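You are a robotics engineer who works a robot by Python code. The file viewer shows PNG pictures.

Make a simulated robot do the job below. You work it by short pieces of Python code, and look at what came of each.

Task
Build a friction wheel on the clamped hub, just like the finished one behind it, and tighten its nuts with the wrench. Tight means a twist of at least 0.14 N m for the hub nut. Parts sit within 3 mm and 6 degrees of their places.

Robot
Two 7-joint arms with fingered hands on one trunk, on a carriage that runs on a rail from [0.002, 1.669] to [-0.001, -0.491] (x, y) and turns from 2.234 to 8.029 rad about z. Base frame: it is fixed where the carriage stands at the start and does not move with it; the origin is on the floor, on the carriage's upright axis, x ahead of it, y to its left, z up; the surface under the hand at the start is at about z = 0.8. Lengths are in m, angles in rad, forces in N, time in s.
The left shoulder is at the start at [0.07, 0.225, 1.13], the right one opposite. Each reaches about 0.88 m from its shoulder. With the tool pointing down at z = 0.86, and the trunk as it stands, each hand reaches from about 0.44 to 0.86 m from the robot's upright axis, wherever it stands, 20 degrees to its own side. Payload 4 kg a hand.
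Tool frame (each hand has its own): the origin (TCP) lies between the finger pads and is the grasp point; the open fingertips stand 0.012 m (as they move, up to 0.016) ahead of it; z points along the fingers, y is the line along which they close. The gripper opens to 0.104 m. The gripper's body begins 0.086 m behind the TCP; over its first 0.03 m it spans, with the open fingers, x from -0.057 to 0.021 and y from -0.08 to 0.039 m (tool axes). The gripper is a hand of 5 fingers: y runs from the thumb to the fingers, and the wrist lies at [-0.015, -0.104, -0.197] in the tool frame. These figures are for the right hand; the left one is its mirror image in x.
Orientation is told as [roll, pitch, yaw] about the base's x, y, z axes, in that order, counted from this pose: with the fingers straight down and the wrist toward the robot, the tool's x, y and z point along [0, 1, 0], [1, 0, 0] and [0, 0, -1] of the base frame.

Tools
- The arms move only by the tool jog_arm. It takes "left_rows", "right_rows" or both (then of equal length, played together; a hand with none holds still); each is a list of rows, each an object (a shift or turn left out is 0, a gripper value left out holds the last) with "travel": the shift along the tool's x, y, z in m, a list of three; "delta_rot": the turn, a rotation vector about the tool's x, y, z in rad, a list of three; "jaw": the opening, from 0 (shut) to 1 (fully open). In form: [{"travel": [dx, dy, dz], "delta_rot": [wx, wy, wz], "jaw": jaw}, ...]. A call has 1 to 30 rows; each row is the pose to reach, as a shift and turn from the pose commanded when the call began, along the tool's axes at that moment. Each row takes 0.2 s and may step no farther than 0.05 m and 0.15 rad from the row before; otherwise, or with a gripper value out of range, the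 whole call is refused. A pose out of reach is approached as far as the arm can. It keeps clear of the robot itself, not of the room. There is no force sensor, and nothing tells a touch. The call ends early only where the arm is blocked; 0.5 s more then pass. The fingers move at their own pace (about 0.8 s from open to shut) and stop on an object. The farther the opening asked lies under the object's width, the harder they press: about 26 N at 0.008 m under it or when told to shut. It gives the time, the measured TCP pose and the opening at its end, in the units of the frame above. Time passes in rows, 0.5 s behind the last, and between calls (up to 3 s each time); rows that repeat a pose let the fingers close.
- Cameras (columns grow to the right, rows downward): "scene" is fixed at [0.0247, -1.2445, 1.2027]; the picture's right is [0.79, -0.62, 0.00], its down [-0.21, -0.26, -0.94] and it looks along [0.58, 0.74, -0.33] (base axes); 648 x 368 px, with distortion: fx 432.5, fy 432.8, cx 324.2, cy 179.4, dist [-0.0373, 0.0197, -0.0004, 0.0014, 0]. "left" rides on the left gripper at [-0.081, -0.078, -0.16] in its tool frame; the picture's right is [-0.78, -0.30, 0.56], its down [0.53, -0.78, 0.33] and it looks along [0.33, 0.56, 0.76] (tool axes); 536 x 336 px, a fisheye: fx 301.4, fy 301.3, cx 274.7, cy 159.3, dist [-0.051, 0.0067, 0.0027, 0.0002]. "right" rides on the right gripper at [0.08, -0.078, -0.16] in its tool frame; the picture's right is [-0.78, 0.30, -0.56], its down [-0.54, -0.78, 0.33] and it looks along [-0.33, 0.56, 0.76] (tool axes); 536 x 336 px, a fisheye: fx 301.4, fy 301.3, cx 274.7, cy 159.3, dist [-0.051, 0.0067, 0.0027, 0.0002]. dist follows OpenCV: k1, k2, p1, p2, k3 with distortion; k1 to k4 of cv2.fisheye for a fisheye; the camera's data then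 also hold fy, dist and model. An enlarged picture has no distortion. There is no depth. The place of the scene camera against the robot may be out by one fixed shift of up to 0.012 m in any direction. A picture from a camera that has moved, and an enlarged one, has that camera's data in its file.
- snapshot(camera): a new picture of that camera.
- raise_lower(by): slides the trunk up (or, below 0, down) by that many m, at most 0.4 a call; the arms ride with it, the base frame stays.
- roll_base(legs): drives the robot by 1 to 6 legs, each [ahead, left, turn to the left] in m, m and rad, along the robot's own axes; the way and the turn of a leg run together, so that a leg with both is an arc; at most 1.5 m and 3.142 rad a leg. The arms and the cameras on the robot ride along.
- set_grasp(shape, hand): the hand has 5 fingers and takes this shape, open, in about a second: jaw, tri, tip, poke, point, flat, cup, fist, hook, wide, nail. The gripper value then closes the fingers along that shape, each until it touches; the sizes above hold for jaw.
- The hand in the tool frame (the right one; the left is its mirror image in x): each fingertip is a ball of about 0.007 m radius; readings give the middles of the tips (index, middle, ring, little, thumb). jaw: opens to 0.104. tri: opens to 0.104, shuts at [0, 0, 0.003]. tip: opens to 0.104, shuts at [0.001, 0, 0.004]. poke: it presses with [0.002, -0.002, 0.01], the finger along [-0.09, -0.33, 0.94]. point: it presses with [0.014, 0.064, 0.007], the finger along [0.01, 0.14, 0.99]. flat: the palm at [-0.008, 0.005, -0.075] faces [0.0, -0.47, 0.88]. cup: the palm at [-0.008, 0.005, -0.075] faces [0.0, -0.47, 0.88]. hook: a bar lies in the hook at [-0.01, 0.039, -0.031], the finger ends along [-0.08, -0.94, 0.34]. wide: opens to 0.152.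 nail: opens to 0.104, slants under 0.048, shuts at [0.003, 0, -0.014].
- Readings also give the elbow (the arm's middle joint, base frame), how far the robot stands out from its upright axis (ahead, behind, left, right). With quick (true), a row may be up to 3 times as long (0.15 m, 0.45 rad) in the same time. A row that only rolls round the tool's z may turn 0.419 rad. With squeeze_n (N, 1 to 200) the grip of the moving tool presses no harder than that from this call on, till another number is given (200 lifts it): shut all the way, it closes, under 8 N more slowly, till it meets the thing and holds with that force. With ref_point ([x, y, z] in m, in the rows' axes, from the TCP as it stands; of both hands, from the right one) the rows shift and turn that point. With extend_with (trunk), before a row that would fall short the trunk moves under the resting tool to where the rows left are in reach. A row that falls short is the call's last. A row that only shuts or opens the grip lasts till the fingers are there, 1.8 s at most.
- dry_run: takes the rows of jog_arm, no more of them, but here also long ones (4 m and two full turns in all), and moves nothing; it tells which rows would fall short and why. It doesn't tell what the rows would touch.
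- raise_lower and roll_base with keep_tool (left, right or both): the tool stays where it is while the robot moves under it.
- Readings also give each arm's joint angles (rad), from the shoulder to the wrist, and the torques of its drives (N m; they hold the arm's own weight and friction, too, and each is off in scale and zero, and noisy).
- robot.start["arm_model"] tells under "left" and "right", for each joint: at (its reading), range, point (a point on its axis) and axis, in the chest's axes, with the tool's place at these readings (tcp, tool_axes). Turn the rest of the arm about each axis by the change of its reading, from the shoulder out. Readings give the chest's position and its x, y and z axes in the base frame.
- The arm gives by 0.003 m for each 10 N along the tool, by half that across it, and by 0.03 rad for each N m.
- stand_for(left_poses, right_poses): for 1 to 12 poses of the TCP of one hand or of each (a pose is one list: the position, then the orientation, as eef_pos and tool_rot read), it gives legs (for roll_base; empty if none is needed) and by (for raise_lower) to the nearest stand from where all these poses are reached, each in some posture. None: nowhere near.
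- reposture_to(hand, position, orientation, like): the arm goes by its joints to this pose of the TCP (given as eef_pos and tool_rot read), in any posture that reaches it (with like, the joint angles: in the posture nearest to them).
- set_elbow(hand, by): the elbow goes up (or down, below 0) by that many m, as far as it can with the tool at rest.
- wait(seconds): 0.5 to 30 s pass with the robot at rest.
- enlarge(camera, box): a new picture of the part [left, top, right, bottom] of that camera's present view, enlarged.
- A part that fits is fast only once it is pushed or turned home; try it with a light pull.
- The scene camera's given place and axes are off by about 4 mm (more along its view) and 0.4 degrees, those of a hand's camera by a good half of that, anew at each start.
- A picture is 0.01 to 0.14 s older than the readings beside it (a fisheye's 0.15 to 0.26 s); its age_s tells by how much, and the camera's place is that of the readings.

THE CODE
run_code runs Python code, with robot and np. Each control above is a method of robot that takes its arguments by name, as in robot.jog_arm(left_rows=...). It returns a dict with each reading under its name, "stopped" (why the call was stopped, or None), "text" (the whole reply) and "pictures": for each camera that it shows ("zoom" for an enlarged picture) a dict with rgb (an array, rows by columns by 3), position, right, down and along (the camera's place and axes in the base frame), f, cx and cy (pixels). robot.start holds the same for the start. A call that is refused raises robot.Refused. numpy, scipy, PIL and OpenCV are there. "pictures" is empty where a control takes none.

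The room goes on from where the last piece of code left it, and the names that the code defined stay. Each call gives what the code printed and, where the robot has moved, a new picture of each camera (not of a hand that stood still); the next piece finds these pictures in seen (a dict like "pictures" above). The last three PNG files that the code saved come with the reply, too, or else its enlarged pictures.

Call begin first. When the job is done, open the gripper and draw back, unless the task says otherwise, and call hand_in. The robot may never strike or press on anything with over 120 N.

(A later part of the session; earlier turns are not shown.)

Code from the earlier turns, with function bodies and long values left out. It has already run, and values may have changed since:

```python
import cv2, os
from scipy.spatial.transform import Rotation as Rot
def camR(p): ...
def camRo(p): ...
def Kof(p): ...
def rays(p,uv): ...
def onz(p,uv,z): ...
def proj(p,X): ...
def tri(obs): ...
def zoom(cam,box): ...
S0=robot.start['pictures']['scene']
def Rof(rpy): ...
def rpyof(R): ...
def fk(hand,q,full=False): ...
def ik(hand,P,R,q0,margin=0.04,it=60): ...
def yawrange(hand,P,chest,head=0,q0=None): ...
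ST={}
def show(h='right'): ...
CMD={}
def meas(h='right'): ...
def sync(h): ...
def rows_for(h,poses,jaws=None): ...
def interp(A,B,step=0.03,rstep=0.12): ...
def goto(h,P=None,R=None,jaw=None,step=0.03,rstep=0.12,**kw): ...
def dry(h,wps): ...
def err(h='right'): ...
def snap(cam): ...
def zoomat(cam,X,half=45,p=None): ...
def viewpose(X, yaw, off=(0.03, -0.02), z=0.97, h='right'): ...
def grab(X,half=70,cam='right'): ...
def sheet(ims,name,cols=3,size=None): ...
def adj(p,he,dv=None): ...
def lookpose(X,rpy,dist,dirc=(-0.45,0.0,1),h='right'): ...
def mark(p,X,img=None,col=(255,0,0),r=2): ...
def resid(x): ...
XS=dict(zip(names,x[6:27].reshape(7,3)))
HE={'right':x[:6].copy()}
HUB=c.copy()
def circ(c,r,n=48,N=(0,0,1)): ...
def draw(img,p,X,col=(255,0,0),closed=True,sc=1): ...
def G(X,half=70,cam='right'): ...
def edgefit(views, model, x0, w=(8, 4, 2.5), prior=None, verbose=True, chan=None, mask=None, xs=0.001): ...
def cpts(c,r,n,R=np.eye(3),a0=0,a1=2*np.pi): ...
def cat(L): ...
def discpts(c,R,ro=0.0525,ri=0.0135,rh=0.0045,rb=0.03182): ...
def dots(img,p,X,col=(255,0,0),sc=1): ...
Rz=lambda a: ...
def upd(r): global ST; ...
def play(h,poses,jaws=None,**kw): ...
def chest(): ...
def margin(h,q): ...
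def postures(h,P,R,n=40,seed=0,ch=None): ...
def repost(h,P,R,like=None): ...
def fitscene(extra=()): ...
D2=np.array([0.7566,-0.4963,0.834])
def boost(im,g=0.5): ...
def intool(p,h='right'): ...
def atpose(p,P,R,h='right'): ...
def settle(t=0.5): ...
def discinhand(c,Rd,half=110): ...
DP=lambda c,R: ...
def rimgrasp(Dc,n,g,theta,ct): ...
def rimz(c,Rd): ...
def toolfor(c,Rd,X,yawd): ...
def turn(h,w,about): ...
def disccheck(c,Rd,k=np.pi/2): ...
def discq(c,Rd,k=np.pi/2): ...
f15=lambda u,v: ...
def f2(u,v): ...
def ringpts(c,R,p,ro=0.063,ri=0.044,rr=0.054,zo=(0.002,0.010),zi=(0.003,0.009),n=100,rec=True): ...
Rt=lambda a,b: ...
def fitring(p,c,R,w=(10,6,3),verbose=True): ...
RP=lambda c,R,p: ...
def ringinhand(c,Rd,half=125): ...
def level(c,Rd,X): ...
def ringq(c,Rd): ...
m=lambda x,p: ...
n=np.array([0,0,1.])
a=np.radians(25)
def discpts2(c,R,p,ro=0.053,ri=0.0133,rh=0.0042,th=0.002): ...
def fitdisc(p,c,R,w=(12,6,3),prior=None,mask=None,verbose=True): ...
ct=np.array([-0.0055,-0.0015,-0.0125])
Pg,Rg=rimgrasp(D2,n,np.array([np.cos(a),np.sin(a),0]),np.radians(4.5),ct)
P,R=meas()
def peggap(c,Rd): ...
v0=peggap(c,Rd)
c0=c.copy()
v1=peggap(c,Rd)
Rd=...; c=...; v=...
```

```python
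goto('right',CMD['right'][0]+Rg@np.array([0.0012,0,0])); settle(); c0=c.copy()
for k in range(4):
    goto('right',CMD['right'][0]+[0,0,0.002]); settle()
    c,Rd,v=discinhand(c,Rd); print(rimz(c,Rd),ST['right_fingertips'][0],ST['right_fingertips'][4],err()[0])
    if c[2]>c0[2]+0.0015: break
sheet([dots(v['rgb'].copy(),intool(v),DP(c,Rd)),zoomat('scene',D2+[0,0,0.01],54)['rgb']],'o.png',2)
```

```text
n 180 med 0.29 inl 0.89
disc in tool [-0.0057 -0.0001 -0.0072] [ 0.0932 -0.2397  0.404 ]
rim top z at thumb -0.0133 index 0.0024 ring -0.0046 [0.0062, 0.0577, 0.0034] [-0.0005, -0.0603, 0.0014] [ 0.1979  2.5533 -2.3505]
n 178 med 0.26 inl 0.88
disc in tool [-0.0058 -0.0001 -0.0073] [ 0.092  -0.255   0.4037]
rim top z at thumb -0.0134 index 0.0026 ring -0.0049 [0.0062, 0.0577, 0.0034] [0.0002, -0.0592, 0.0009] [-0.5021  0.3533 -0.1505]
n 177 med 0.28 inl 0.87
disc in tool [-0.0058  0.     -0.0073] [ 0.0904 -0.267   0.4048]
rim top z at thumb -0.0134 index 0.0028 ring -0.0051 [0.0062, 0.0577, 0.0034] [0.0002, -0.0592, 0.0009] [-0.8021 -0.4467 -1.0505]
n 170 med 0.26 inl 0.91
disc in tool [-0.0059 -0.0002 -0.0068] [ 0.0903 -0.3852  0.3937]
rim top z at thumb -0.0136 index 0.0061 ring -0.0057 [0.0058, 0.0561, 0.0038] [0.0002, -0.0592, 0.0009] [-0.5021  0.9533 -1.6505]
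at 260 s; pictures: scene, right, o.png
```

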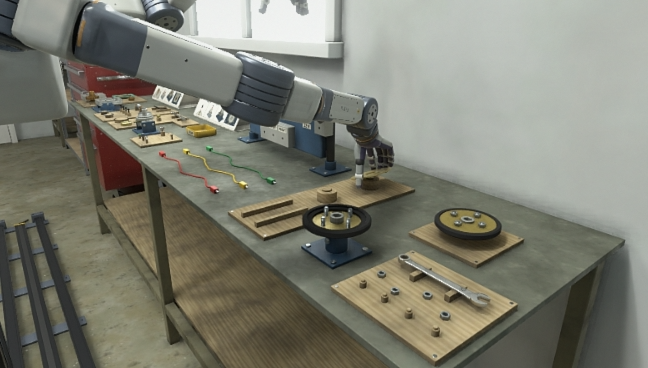

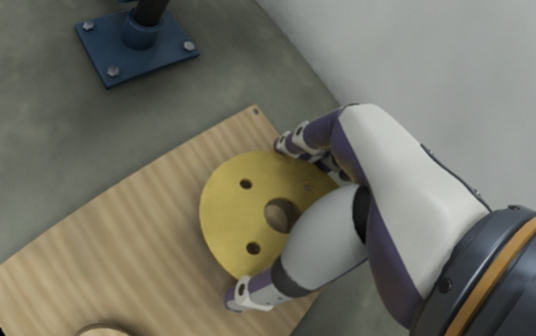

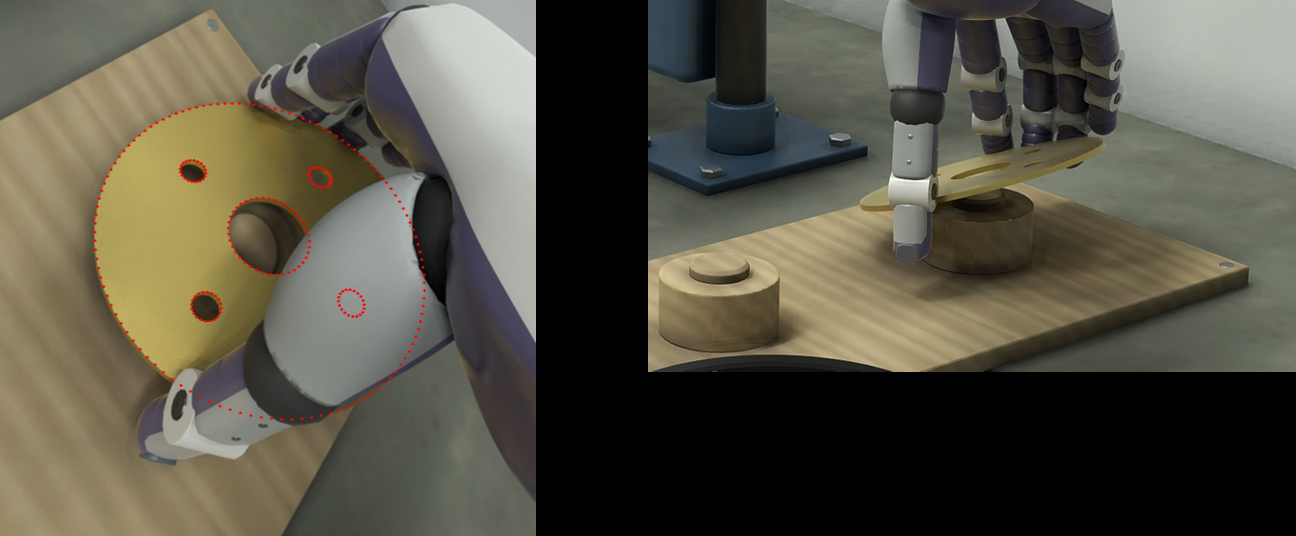

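```python
for k in range(5):
    goto('right',CMD['right'][0]+[0,0,-0.0025]); settle()
    c,Rd,v=discinhand(c,Rd); P,R=meas(); print(rimz(c,Rd),(P+R@c-D2)*1000,(R@Rd)[:,2],err()[0])
sheet([dots(v['rgb'].copy(),intool(v),DP(c,Rd)),zoomat('scene',D2+[0,0,0.01],54)['rgb']],'o.png',2)
```

```text
n 169 med 0.27 inl 0.91
disc in tool [-0.0058  0.     -0.0068] [ 0.0877 -0.3912  0.3908]
rim top z at thumb -0.0135 index 0.0061 ring -0.0060 [ 1.5594 -0.0317  9.6874] [-0.0782  0.357   0.9308] [-1.8021 -0.1467 -0.7505]
n 174 med 0.27 inl 0.9
disc in tool [-0.0057  0.0003 -0.0071] [ 0.0865 -0.3474  0.3985]
rim top z at thumb -0.0135 index 0.0046 ring -0.0059 [2.1424 1.6171 9.0244] [-0.0684  0.3151  0.9466] [-1.4021  1.3533  0.7495]
n 176 med 0.28 inl 0.88
disc in tool [-0.0058  0.0002 -0.0075] [ 0.0937 -0.2827  0.4057]
rim top z at thumb -0.0139 index 0.0031 ring -0.0052 [1.9415 0.4913 6.7712] [-0.0488  0.256   0.9654] [-1.5021  0.3533  0.6495]
n 178 med 0.29 inl 0.89
disc in tool [-0.0058  0.0002 -0.0076] [ 0.0991 -0.2281  0.4096]
rim top z at thumb -0.0139 index 0.0021 ring -0.0045 [2.6785 2.0344 5.9406] [-0.0315  0.2058  0.9781] [-0.8021  1.9533  2.2495]
n 177 med 0.28 inl 0.9
disc in tool [-0.0059  0.0001 -0.0077] [ 0.1005 -0.1565  0.418 ]
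rim top z at thumb -0.0138 index 0.0004 ring -0.0040 [ 2.793  -0.1793  3.1148] [-0.0136  0.1377  0.9904] [-0.6021 -0.1467  1.7495]
at 266 s; pictures: scene, right, o.png
```

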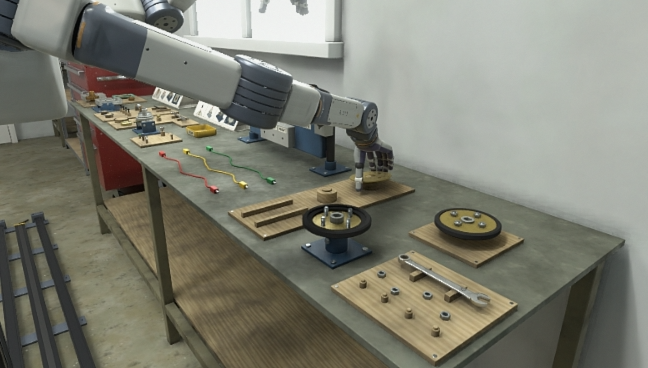

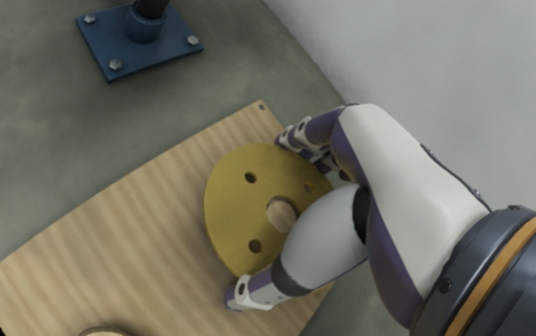

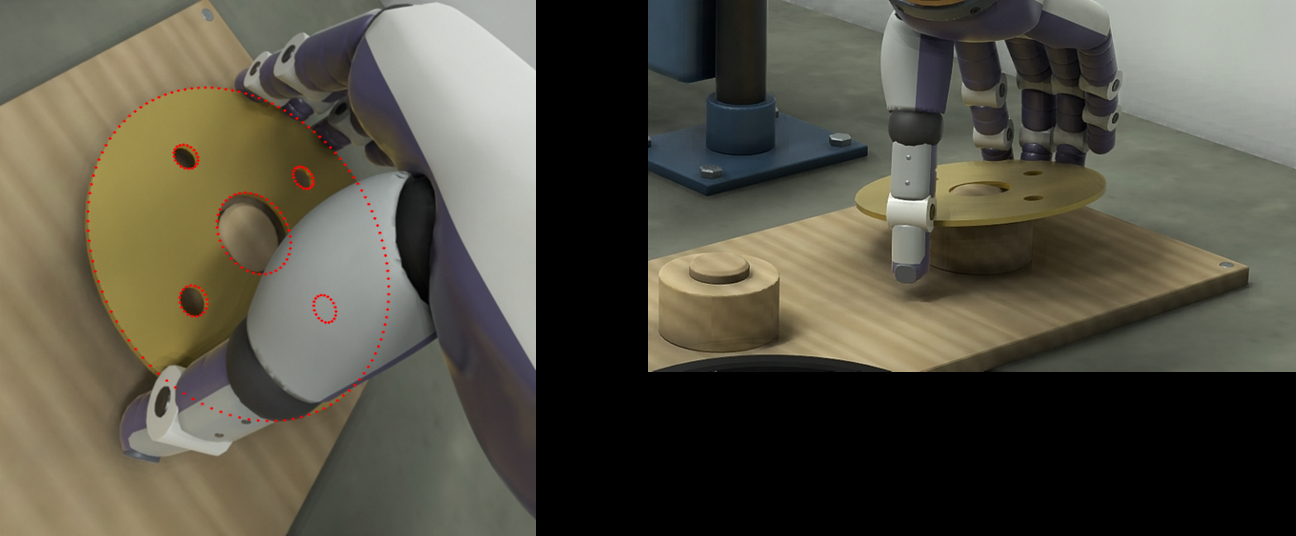

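```python
goto('right',CMD['right'][0]+[-0.001,0,-0.003],step=0.0015); goto('right',jaw=0.72); goto('right',jaw=0.84); settle()
ct=np.array([-0.009,-0.0005,-0.0138])
Pg,Rg=rimgrasp(D2,n,np.array([np.cos(a),np.sin(a),0]),np.radians(0.5),ct)
Rg=Rg@Rot.from_rotvec([0,-0.03,0]).as_matrix(); Pg=D2-Rg@ct
goto('right',Pg+[0,0,0.004],Rg); settle()
P,R=meas(); c,Rd,v=discinhand(R.T@(D2-P),R.T); print(Rd[:,2],rimz(c,Rd))
goto('right',CMD['right'][0]+Rg@(c-ct),step=0.002); settle(); print(err())
c,Rd,v=discinhand(ct,Rd); print(Rd[:,2],rimz(c,Rd))
v0=peggap(c,Rd)
goto('right',jaw=0.77)
r=goto('right',jaw=0.58,squeeze_n=12); settle(1.0); show(); print(err(),ST['right_fingertips'])
c,Rd,v=discinhand(c,Rd); print(Rd[:,2],rimz(c,Rd)); c0=c.copy(); v1=peggap(c,Rd)
sheet([v0['rgb'],v1['rgb'],zoomat('scene',D2+[0,0,0.01],54)['rgb']],'o.png',3)
```

```text
n 180 med 0.26 inl 0.93
disc in tool [-0.0102  0.001  -0.0094] [0.009  0.0305 0.4212]
[-0.0315  0.0024 -0.9995] rim top z at thumb -0.0098 index -0.0097 ring -0.0088
(array([-1.1458,  0.1037, -0.0458]), array([-0.0013, -0.002 , -0.0034]))
n 171 med 0.26 inl 0.95
disc in tool [-0.0094  0.001  -0.0141] [0.0086 0.0329 0.4205]
[-0.0338  0.0015 -0.9994] rim top z at thumb -0.0145 index -0.0145 ring -0.0135
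right pos [0.7544, -0.486, 0.822] rot [-0.032, -0.009, 0.434] open 0.1046 q [1.182, 0.394, -1.433, 0.742, 1.375, -0.644, -0.113] t 275.0
(array([-1.0458,  2.8037,  2.4542]), array([-0.0017, -0.0011, -0.0024])) [[0.0058, 0.0605, 0.0017], [-0.0108, 0.0572, 0.0038], [-0.0282, 0.0544, 0.0001], [-0.0423, 0.053, -0.0181], [-0.0006, -0.0622, 0.0003]]
n 175 med 0.27 inl 0.95
disc in tool [-0.0102 -0.0004 -0.0123] [0.0114 0.0256 0.4181]
[-0.0272  0.0058 -0.9996] rim top z at thumb -0.0129 index -0.0124 ring -0.0116
at 275 s; pictures: scene, right, o.png
```

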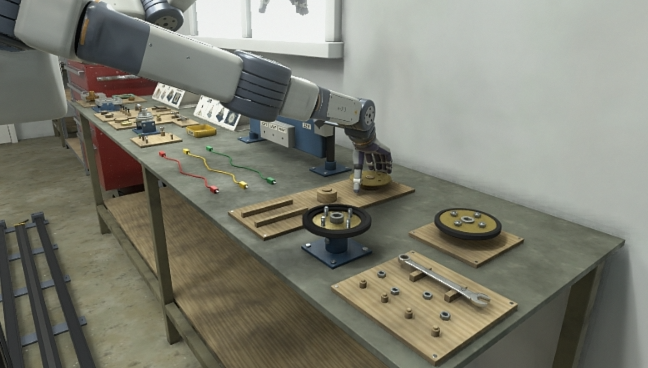

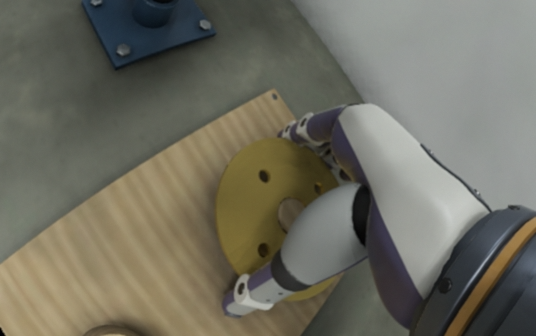

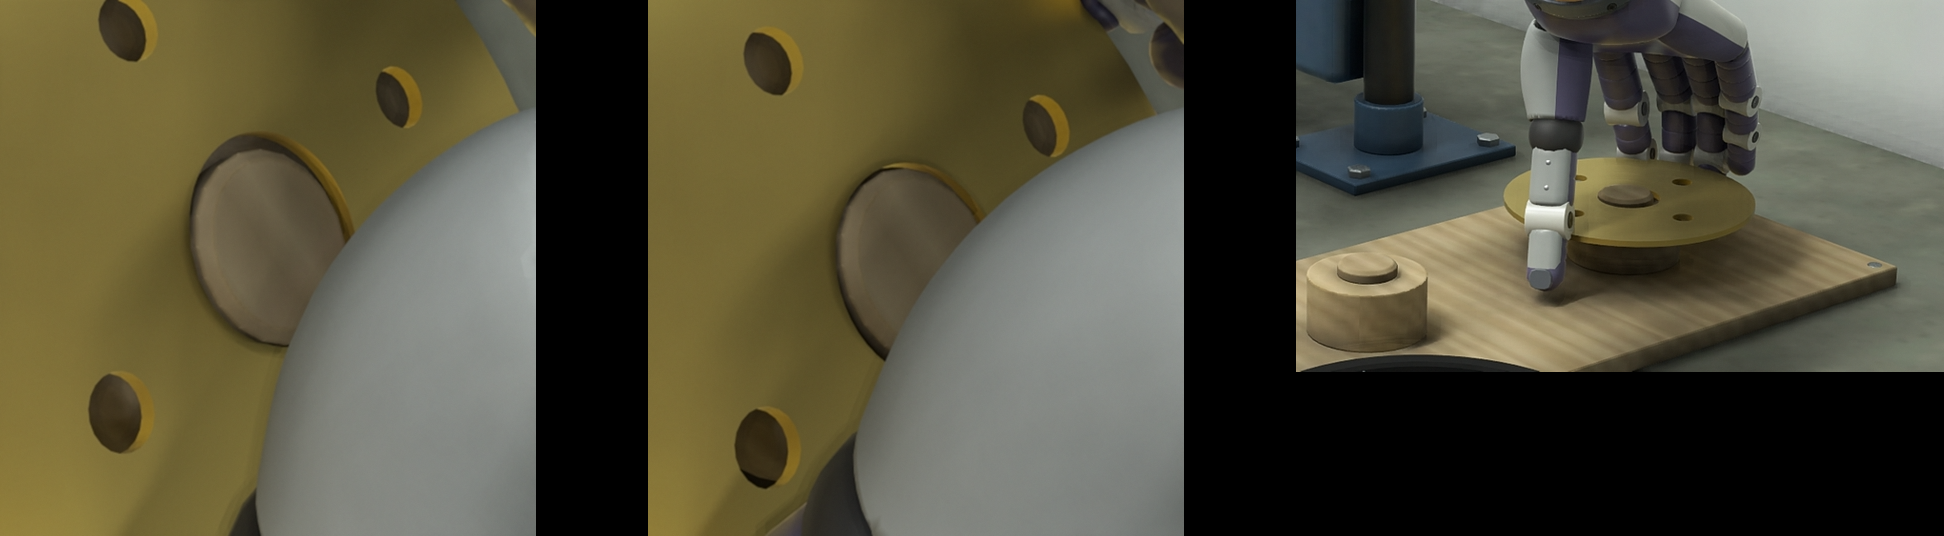

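```python
goto('right',CMD['right'][0]+Rg@np.array([0.0015,0.0012,0])+[0,0,0.002]); settle()
for k in range(6):
    goto('right',CMD['right'][0]+[0,0,0.0015]); settle()
    c,Rd,v=discinhand(c,Rd); P,R=meas(); print(rimz(c,Rd),((P+R@c-D2)*1000).round(1),ST['right_fingertips'][0],ST['right_fingertips'][4],err()[0])
    if c[2]>c0[2]+0.004: break
sheet([dots(v['rgb'].copy(),intool(v),DP(c,Rd)),zoomat('scene',D2+[0,0,0.01],54)['rgb']],'o.png',2)
```

```text
n 181 med 0.27 inl 0.91
disc in tool [-0.0112 -0.0012 -0.0105] [0.0174 0.0256 0.4179]
rim top z at thumb -0.0114 index -0.0104 ring -0.0095 [2.1 0.2 0.1] [0.0066, 0.0609, 0.0025] [-0.0004, -0.0607, 0.0016] [-0.5     1.3376  0.2887]
n 177 med 0.27 inl 0.93
disc in tool [-0.0111 -0.0007 -0.0103] [ 0.0378 -0.0405  0.428 ]
rim top z at thumb -0.0123 index -0.0074 ring -0.0085 [2.8 1.1 3. ] [0.0059, 0.0599, 0.0016] [-0.0001, -0.0612, 0.0003] [-0.3     1.8376  1.8887]
n 180 med 0.28 inl 0.93
disc in tool [-0.0113 -0.0006 -0.0097] [ 0.0289 -0.0445  0.424 ]
rim top z at thumb -0.0112 index -0.0072 ring -0.0084 [2.8 0.9 2.8] [0.0059, 0.0593, 0.0023] [-0.0001, -0.0612, 0.0003] [-0.5     1.8376  0.7887]
n 181 med 0.27 inl 0.92
disc in tool [-0.0107  0.0001 -0.0095] [ 0.0194 -0.064   0.4301]
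rim top z at thumb -0.0106 index -0.0070 ring -0.0088 [1.4 0.1 2.4] [0.0063, 0.0584, 0.0027] [0.0, -0.0603, 0.0009] [-2.2     0.1376 -1.0113]
n 179 med 0.29 inl 0.93
disc in tool [-0.0109 -0.0003 -0.0098] [ 0.0264 -0.0685  0.4264]
rim top z at thumb -0.0112 index -0.0067 ring -0.0087 [1.9 0.3 3.4] [0.0063, 0.0584, 0.0027] [-0.0001, -0.0589, 0.0027] [-1.4     0.7376 -1.7113]
n 177 med 0.27 inl 0.95
disc in tool [-0.0112 -0.     -0.01  ] [ 0.0248 -0.0824  0.4238]
rim top z at thumb -0.0113 index -0.0066 ring -0.0090 [ 3.8 -0.7  6.6] [0.006, 0.0584, 0.0033] [-0.001, -0.0589, 0.0024] [-0.     -0.1624 -0.2113]
at 283 s; pictures: scene, right, o.png
```

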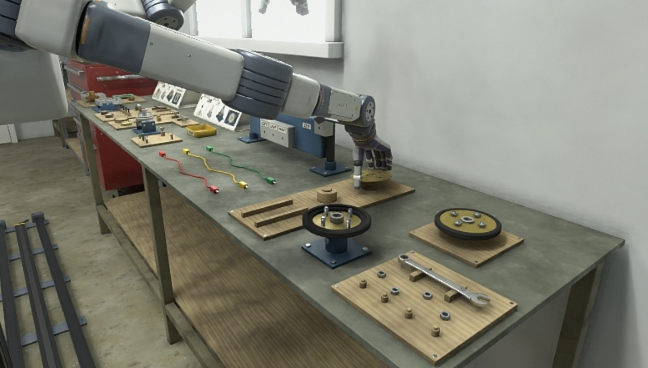

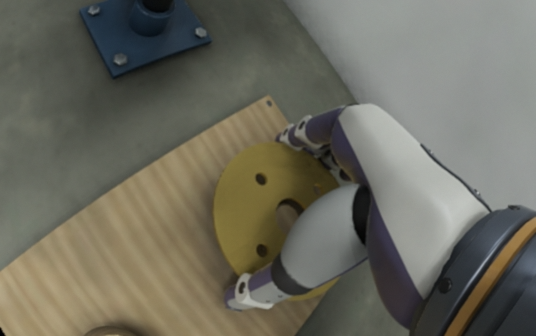

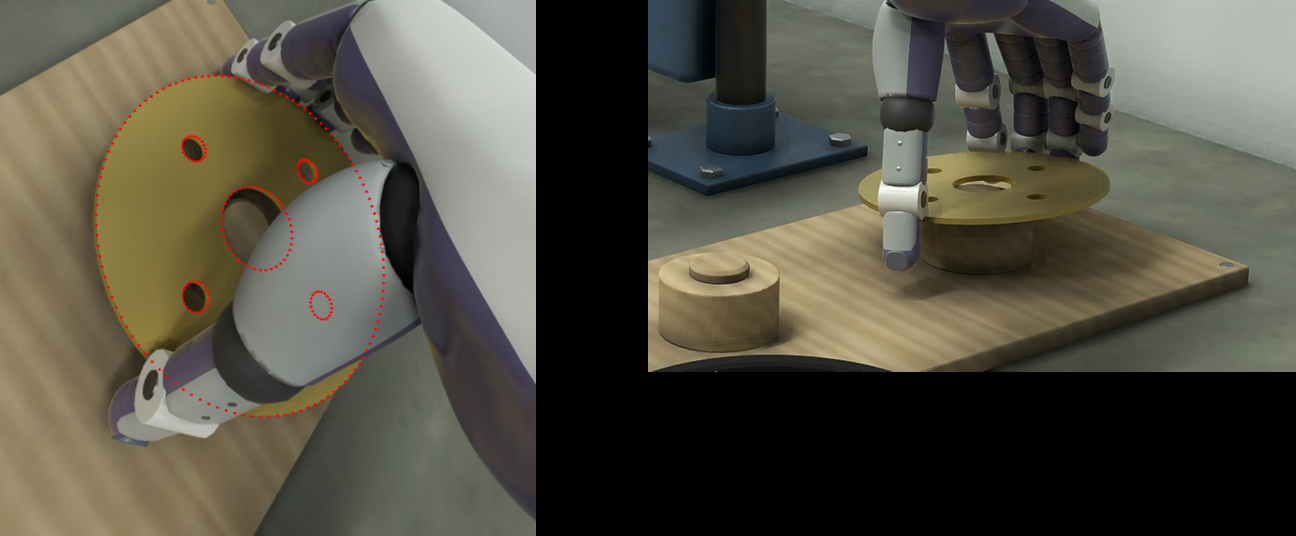

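```python
for k in range(3):
    goto('right',CMD['right'][0]+[0,0,0.003]); settle(1)
    c,Rd,v=discinhand(c,Rd); P,R=meas(); print(rimz(c,Rd),((P+R@c-D2)*1000).round(1),ST['right_fingertips'],err()[0])
```

```text
n 176 med 0.29 inl 0.95
disc in tool [-0.0111 -0.0001 -0.0098] [ 0.0282 -0.0613  0.4286]
rim top z at thumb -0.0113 index -0.0068 ring -0.0086 [3.7 1.2 8.7] [[0.0057, 0.0581, 0.0023], [-0.0112, 0.0549, 0.0036], [-0.0284, 0.0551, 0.0007], [-0.0423, 0.053, -0.0181], [-0.001, -0.0589, 0.0024]] [-0.      1.7376 -0.9113]
n 176 med 0.27 inl 0.97
disc in tool [-0.0111  0.     -0.0097] [ 0.0248 -0.0743  0.4294]
rim top z at thumb -0.0110 index -0.0066 ring -0.0087 [ 3.7 -0.3 12. ] [[0.0057, 0.0581, 0.0023], [-0.0112, 0.0549, 0.0036], [-0.0284, 0.0551, 0.0007], [-0.0423, 0.053, -0.0181], [-0.001, -0.0589, 0.0024]] [-0.1     0.1376 -0.5113]
n 179 med 0.28 inl 0.92
disc in tool [-0.0113 -0.0001 -0.0093] [ 0.0204 -0.0732  0.4244]
rim top z at thumb -0.0103 index -0.0064 ring -0.0085 [ 3.8  0.3 15.4] [[0.0065, 0.0595, 0.0032], [-0.0099, 0.0558, 0.0053], [-0.0284, 0.0551, 0.0007], [-0.0423, 0.053, -0.0181], [-0.0008, -0.0599, 0.0007]] [-0.      0.9376  0.2887]
at 287 s; pictures: scene, right, 697_zoom.png, 701_zoom.png, 705_zoom.png
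```

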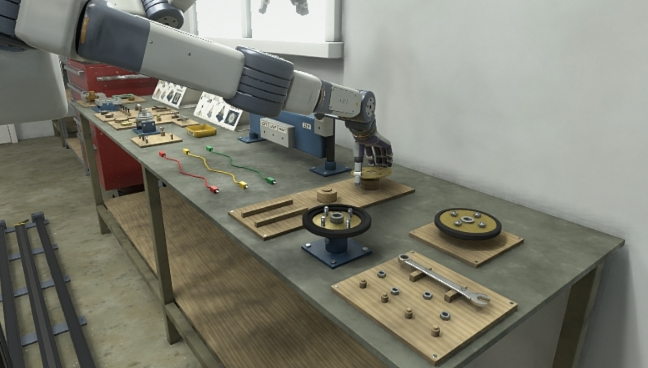

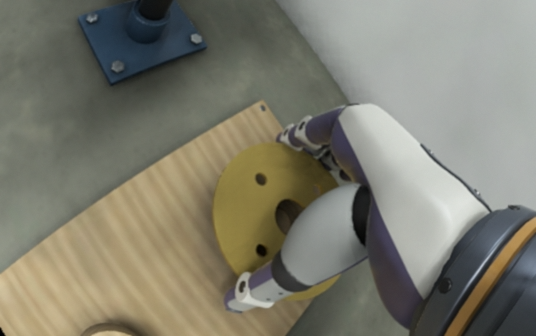

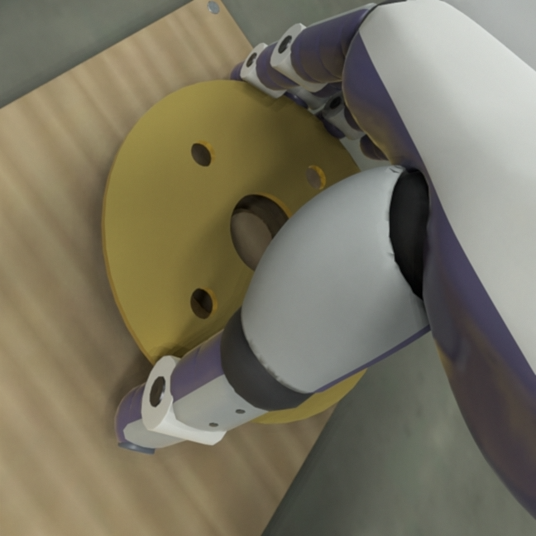

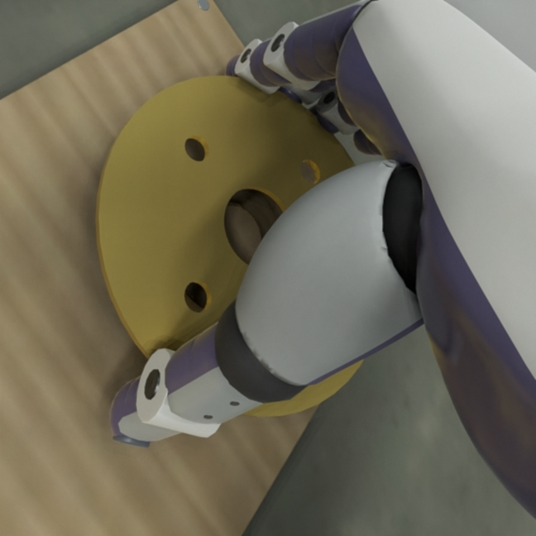

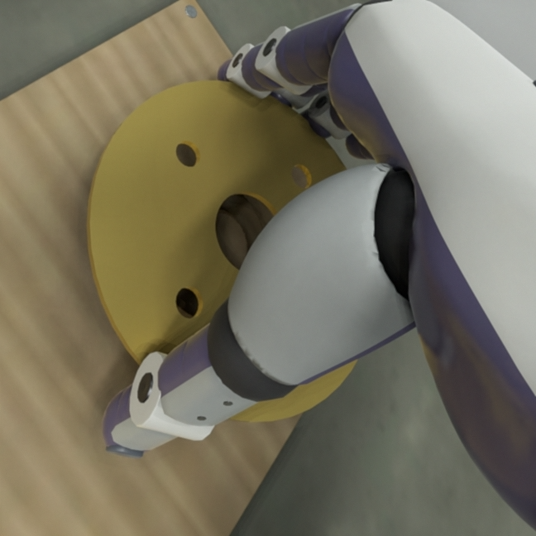

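```python
goto('right',CMD['right'][0]+[-0.02,-0.01,0.075],step=0.012); settle()
c,Rd,v=discinhand(c,Rd); print(rimz(c,Rd))
P,R=toolfor(c,Rd,HUB+[0,0,0.04],-np.pi/2); print(P,rpyof(R)); print(dry('right',[(P,R),(P-[0,0,0.04],R)]))
assert abs(rpyof(R)[2]+1.13)<0.2
goto('right',P,R,step=0.012,rstep=0.07); settle()
c,Rd,v=discinhand(c,Rd); print(rimz(c,Rd))
P,R=toolfor(c,Rd,HUB+[0,0,0.019],-np.pi/2); goto('right',P,R,step=0.006); settle(1); show(); print(err())
def discq(c,Rd,k=np.pi/2):
    P,R=meas(); v=G(P+R@c,100); c2,Rd2=fitdisc(intool(v),c,Rd,verbose=False)
    zs=adj(zoomat('scene',HUB,54),HE['scene']); cw,Rw=P+R@c2,R@Rd2
    c3,R3=fitdisc(zs,cw,Rw,verbose=False); c4,R4=fitdisc(v,cw,Rw,verbose=False)
    rv=lambda R:Rot.from_matrix(R@Rz(k)).as_rotvec().round(3)
    print('inhand',(c2*1000).round(1),'| read',((cw-HUB)*1000).round(1),rv(Rw),'cam',((c4-HUB)*1000).round(1),'scene',((c3-HUB)*1000).round(1),rv(R3),'err',err()[0].round(1))
    return c2,Rd2,v,zs
c,Rd,v,zs=discq(c,Rd)
sheet([dots(v['rgb'].copy(),intool(v),DP(c,Rd)),zs['rgb']],'o.png',2)
```

```text
n 181 med 0.26 inl 0.93
disc in tool [-0.0111 -0.0003 -0.0095] [ 0.0221 -0.1115  0.4275]
rim top z at thumb -0.0107 index -0.0055 ring -0.0088
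[ 0.4988 -0.6866  0.9087] [ 0.1035 -0.0449 -1.1452]
every row is in reach
right fingertips at the last pose, as now bent (base frame): [[0.529, -0.737, 0.869], [0.512, -0.74, 0.865], [0.496, -0.747, 0.867], [0.48, -0.752, 0.884], [0.475, -0.632, 0.865]]
n 138 med 0.36 inl 0.83
disc in tool [-0.0111  0.0001 -0.0091] [ 0.0273 -0.0946  0.4309]
rim top z at thumb -0.0106 index -0.0054 ring -0.0081
right pos [0.4999, -0.6843, 0.889] rot [0.085, -0.048, -1.138] open 0.0982 q [1.028, 1.15, -1.401, 1.997, 0.576, -1.613, 2.082] t 298.1
(array([1.4213, 1.8913, 1.131 ]), array([-0.0018,  0.0002,  0.0035]))
inhand [-11.1   0.   -9.3] | read [ 1.5  2.  20.3] [-0.014  0.002  0.007] cam [-0.2  1.5 19.1] scene [ 2.1  5.6 17.5] [ 0.011 -0.039  0.013] err [1.4 1.9 1.1]
at 298 s; pictures: scene, right, o.png
```

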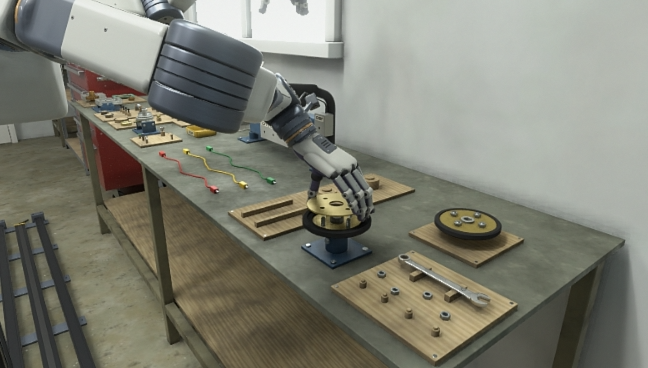

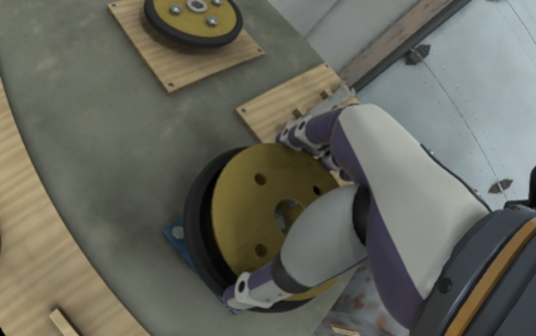

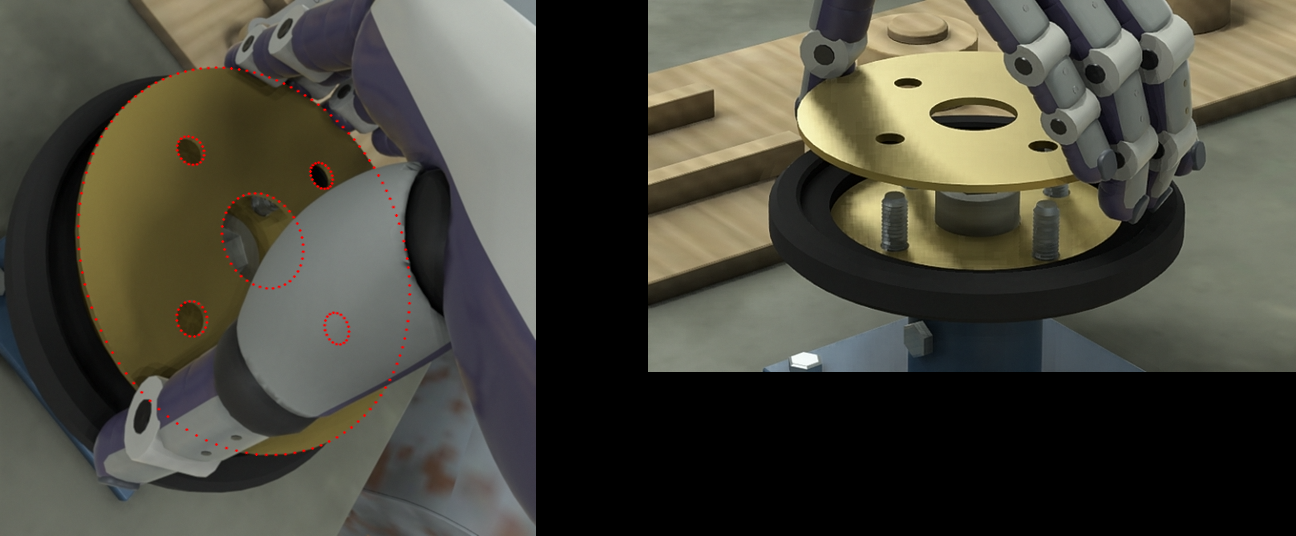

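```python
def fitdisc_old(p,c,R,w=(12,6,3),prior=None):
    m=lambda x,p:discpts2(x[:3],Rot.from_rotvec(x[3:]).as_matrix()@R,p)
    x=edgefit([p],m,np.r_[c,0,0,0],w=w,prior=prior,verbose=False); return x[:3],Rot.from_rotvec(x[3:]).as_matrix()@R
def discq(c,Rd,k=np.pi/2):
    P,R=meas(); v=G(P+R@c,100); c2,Rd2=fitdisc(intool(v),c,Rd,verbose=False)
    zs=adj(zoomat('scene',HUB,54),HE['scene']); cw,Rw=P+R@c2,R@Rd2
    c3,R3=fitdisc_old(zs,cw,Rw,prior=lambda x:np.r_[(x[:3]-cw)@S0['along']/0.0005]); c4,R4=fitdisc(v,cw,Rw,verbose=False)
    rv=lambda R:Rot.from_matrix(R@Rz(k)).as_rotvec().round(3)
    print('inhand',(c2*1000).round(1),'| read',((cw-HUB)*1000).round(1),rv(Rw),'cam',((c4-HUB)*1000).round(1),'scene',((c3-HUB)*1000).round(1),rv(R3),'err',err()[0].round(1))
    zs['fit']=(c3,R3)
    return c2,Rd2,v,zs
c,Rd,v,zs=discq(c,Rd)
P,R=turn('right',[0.008,0,-0.007],HUB+[0,0,0.019])
goto('right',P+[-0.0005,-0.0018,-0.003],R,step=0.002); settle(); c,Rd,v,zs=discq(c,Rd)
goto('right',CMD['right'][0]+[0,0,-0.002]); settle(); c,Rd,v,zs=discq(c,Rd)
sheet([dots(v['rgb'].copy(),intool(v),DP(c,Rd)),dots(zs['rgb'].copy(),zs,DP(*zs['fit']))],'o.png',2)
```

```text
inhand [-11.1   0.   -9.3] | read [ 1.4  2.  20.3] [-0.013  0.002  0.008] cam [-0.3  1.5 19.1] scene [-0.1  2.8 19.5] [-0.009  0.003  0.008] err [1.4 1.9 1.1]
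inhand [-11.1   0.   -9.3] | read [ 0.  -0.4 16.1] [-0.     0.004 -0.006] cam [-1.1 -1.3 15.5] scene [-0.4  0.2 16.7] [ 0.003  0.003 -0.005] err [ 0.5  1.3 -0.1]
inhand [-11.1   0.   -9.4] | read [ 1.1 -0.5 16.5] [ 0.     0.003 -0.006] cam [-0.  -0.6 14.7] scene [-0.1 -0.1 15.2] [ 0.001  0.002 -0.006] err [1.6 1.2 2.3]
at 301 s; pictures: scene, right, o.png
```

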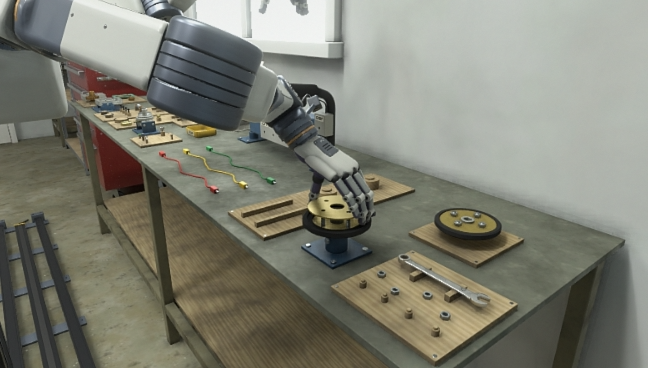

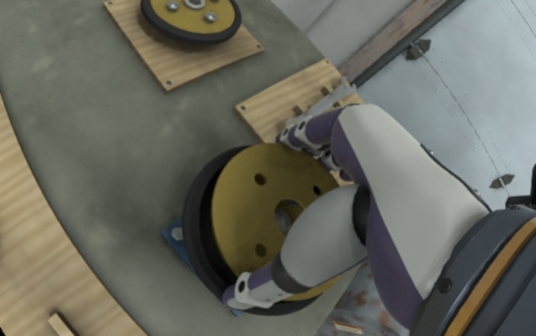

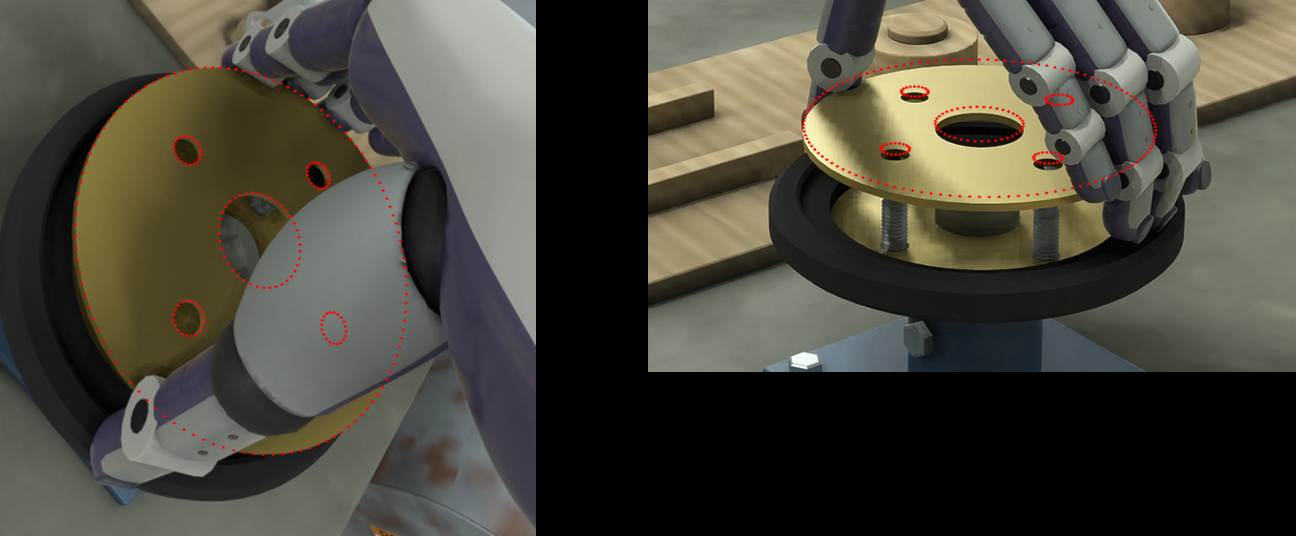

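```python
def fitdisc_top(p,c,R,w=(12,6,3),prior=None):
    m=lambda x,p:discpts(x[:3],Rot.from_rotvec(x[3:]).as_matrix()@R,0.053,0.0133,0.0042)
    x=edgefit([p],m,np.r_[c,0,0,0],w=w,prior=prior,verbose=True); return x[:3],Rot.from_rotvec(x[3:]).as_matrix()@R
c3,R3=fitdisc_top(zs,HUB+[0,0,0.0135],zs['fit'][1],w=(5,3)); print((c3-HUB)*1000,Rot.from_matrix(R3@Rz(np.pi/2)).as_rotvec())
vz=G(HUB,120)
im=cv2.resize(np.clip(vz['rgb']*1.8,0,255).astype(np.uint8),None,fx=2,fy=2,interpolation=cv2.INTER_CUBIC)
dots(im,vz,RP(HUB+[0,0,-0.0075],np.eye(3),vz),sc=2); dots(im,vz,np.vstack([circ(XS[k],0.003,12) for k in 'ABCD']+[circ(HUB-[0,0,0.005],0.0128)]),(0,255,255),sc=2)
sheet([im,dots(zs['rgb'].copy(),zs,DP(c3,R3))],'o.png',2)
```

```text
n 204 med 0.23 inl 0.87
[-1.1524 -1.3983 13.9423] [ 0.0015  0.0046 -0.0045]
at 301 s; pictures: none, as the robot has not moved
```

View /workdir/runs/start0/o.png

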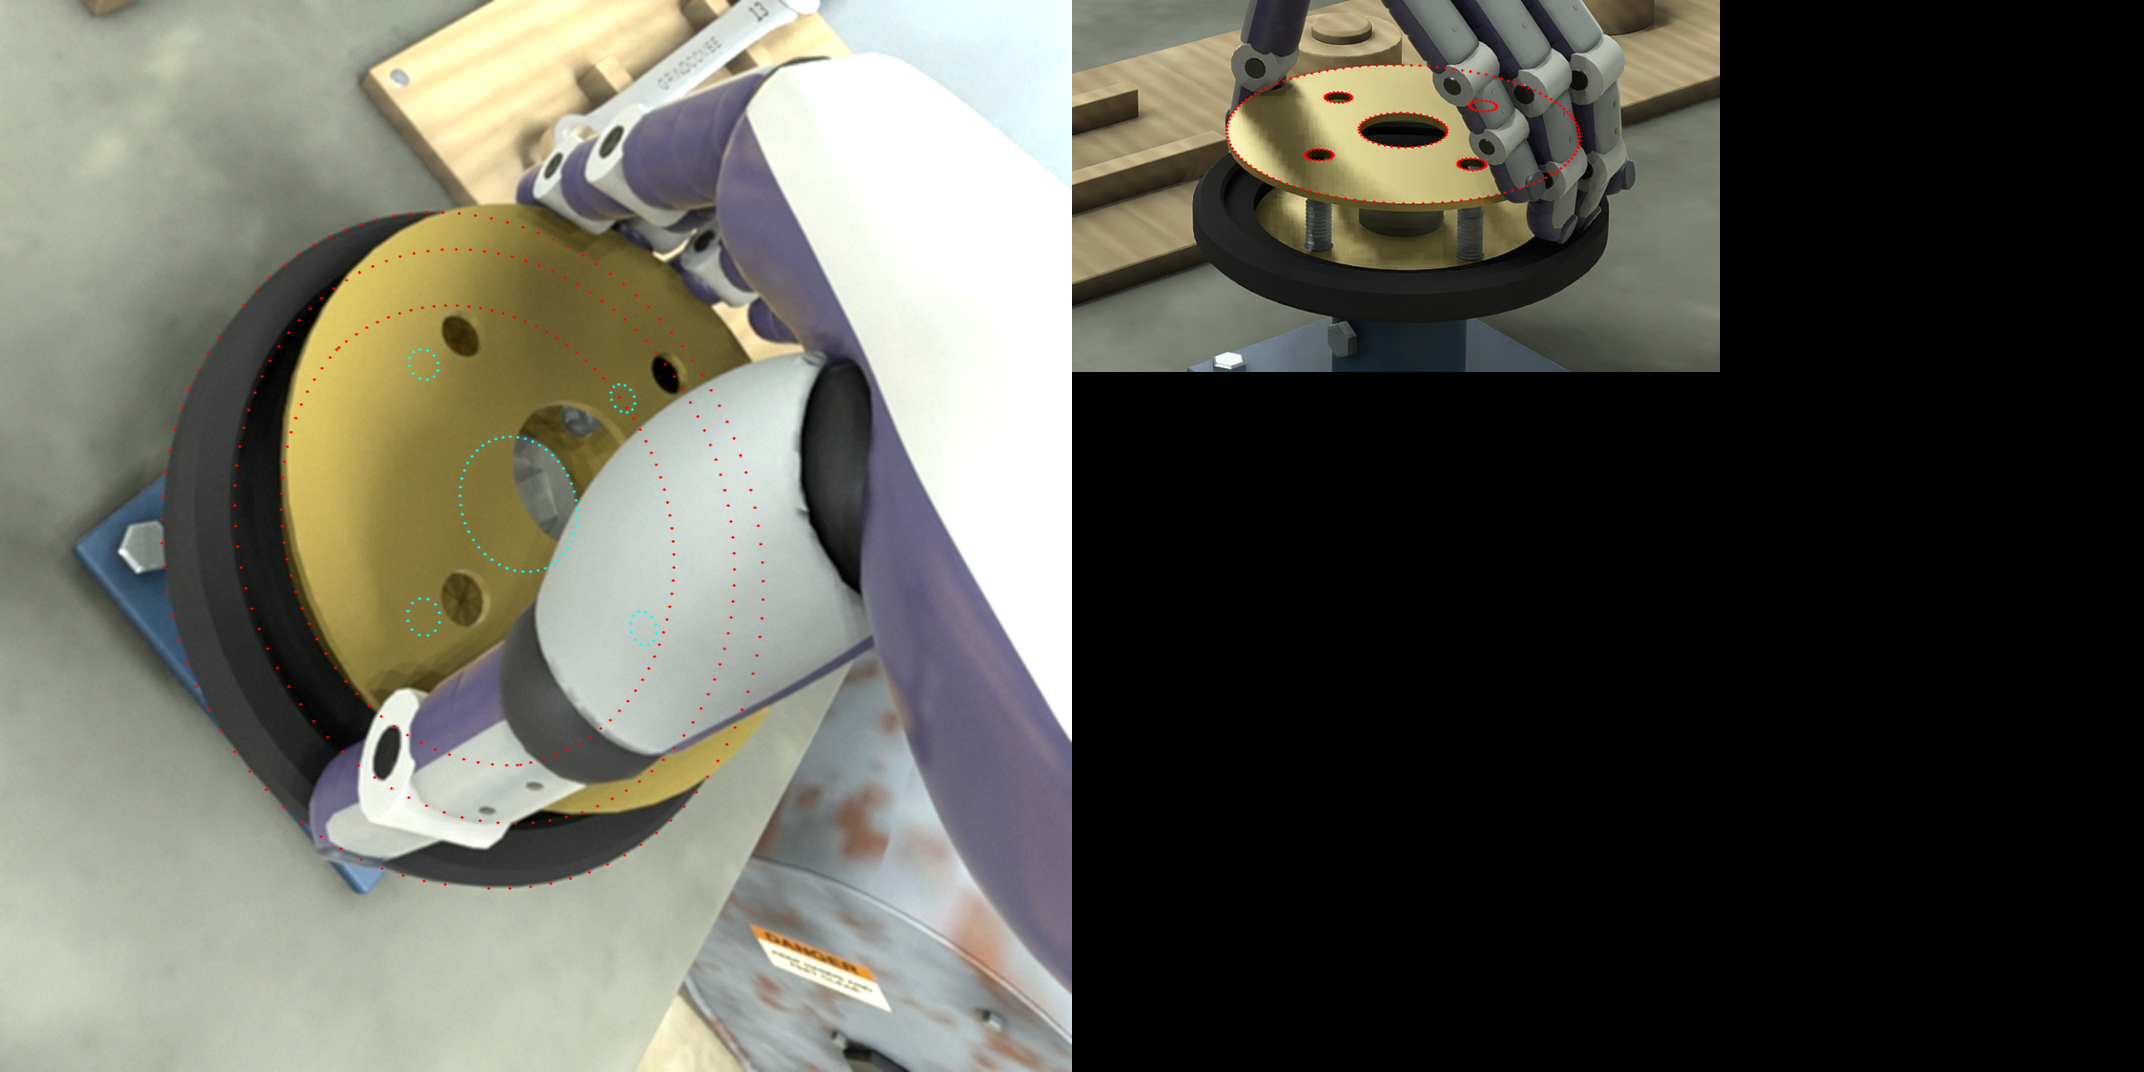

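```python
P,R=turn('right',[0,0,0.004],HUB); goto('right',P+[0,0,-0.0012],R); settle()
def sceneq(z0):
    zs=adj(zoomat('scene',HUB,54),HE['scene']); c3,R3=fitdisc_top(zs,HUB+[0,0,z0],Rz(-np.pi/2),w=(10,5,3)); print('scene',((c3-HUB)*1000).round(1),Rot.from_matrix(R3@Rz(np.pi/2)).as_rotvec().round(3),err()[0].round(1)); return zs
zs0=sceneq(0.0125)
goto('right',jaw=0.58,squeeze_n=4); settle(1); print(ST['right_opening'],ST['right_fingertips']); zs1=sceneq(0.012)
goto('right',jaw=0.58,squeeze_n=1); settle(1.5); print(ST['right_opening'],ST['right_fingertips']); zs2=sceneq(0.011)
sheet([zs0['rgb'],zs1['rgb'],zs2['rgb'],G(HUB,100)['rgb']],'o.png',2)
```

```text
n 199 med 0.24 inl 0.89
scene [-3.3 -2.5 13.7] [-0.018  0.027  0.007] [0.4 1.1 1.9]
0.1016 [[0.006, 0.0543, 0.0043], [-0.0108, 0.0564, 0.0043], [-0.0279, 0.0562, 0.0005], [-0.044, 0.0513, -0.0163], [0.0002, -0.0606, 0.0026]]
n 86 med 1.15 inl 0.48
scene [6.6 7.3 8.7] [ 0.023 -0.021 -0.069] [0.9 0.7 1. ]
0.1018 [[0.0059, 0.053, 0.0051], [-0.0108, 0.0564, 0.0043], [-0.0277, 0.0557, 0.0001], [-0.043, 0.05, -0.0156], [0.0007, -0.0598, 0.0012]]
n 101 med 1.14 inl 0.48
scene [9.5 9.3 6. ] [-0.015 -0.028  0.045] [0.7 1.  1.1]
at 305 s; pictures: scene, right, o.png
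```

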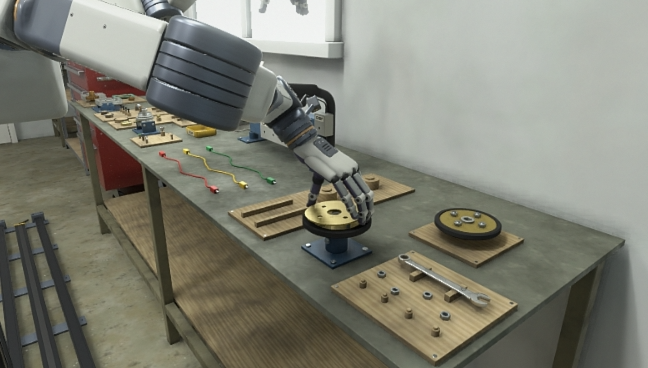

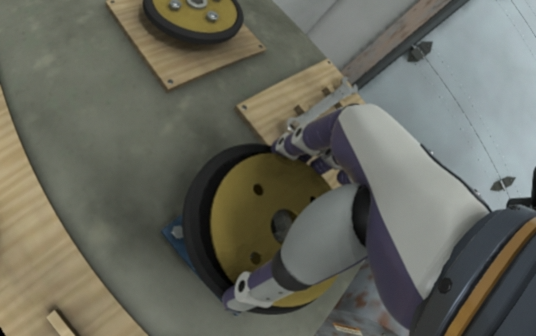

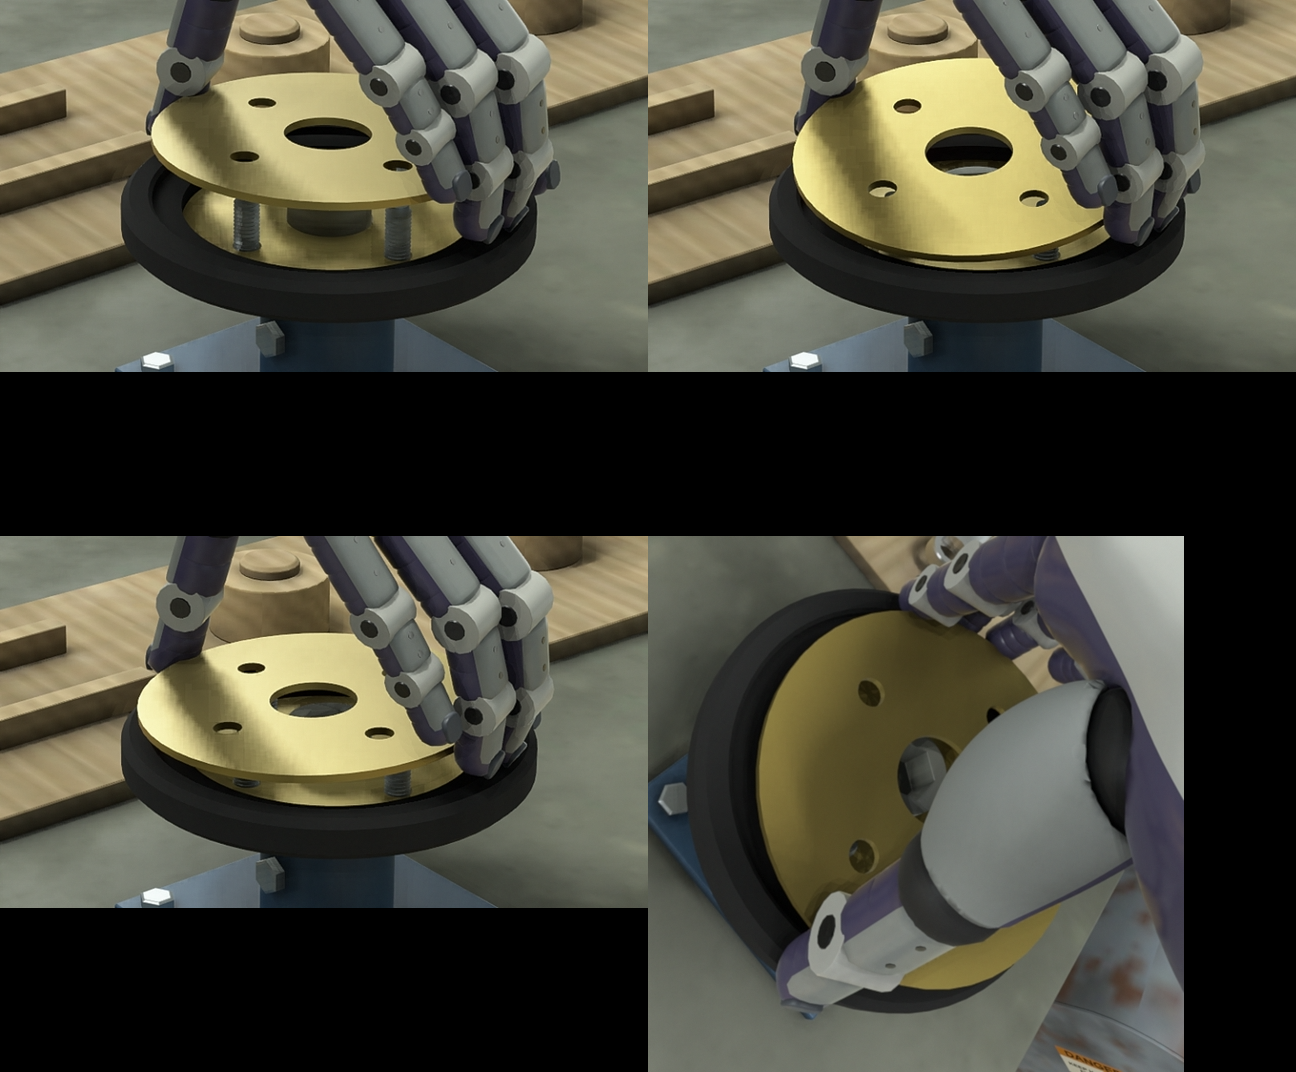

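```python
def discnow(guess,yaw=0.0,w=(14,8,4,3)):
    zs=adj(zoomat('scene',HUB,54),HE['scene']); v=G(HUB,100); Rg_=Rz(yaw)
    c3,R3=fitdisc_top(zs,HUB+guess,Rg_,w=w); c4,R4=fitdisc(v,HUB+guess,Rg_,w=w)
    print('scene',((c3-HUB)*1000).round(1),Rot.from_matrix(R3).as_rotvec().round(3),'cam',((c4-HUB)*1000).round(1),Rot.from_matrix(R4).as_rotvec().round(3),'err',err()[0].round(1),ST['right_opening'])
    sheet([dots(v['rgb'].copy(),v,DP(c4,R4)),dots(zs['rgb'].copy(),zs,DP(c3,R3))],'o.png',2)
    return c3,R3,c4,R4
print(onz(zs2,[(251,131),(228,192),(379,197),(313,164)],HUB[2]+0.002)-HUB)
o=discnow([-0.005,0.001,0.002],-0.03)
```

```text
[[-0.0039  0.0342  0.002 ]
 [-0.0373  0.002   0.002 ]
 [-0.004  -0.0276  0.002 ]
 [-0.0045  0.0027  0.002 ]]
n 203 med 0.23 inl 0.92
n 161 med 0.28 inl 0.91
scene [-7.4 -0.9  4.3] [-0.025 -0.027 -0.029] cam [-5.6  0.7  4.7] [-0.024 -0.032 -0.033] err [0.7 1.  1.1] 0.1018
at 305 s; pictures: o.png
```

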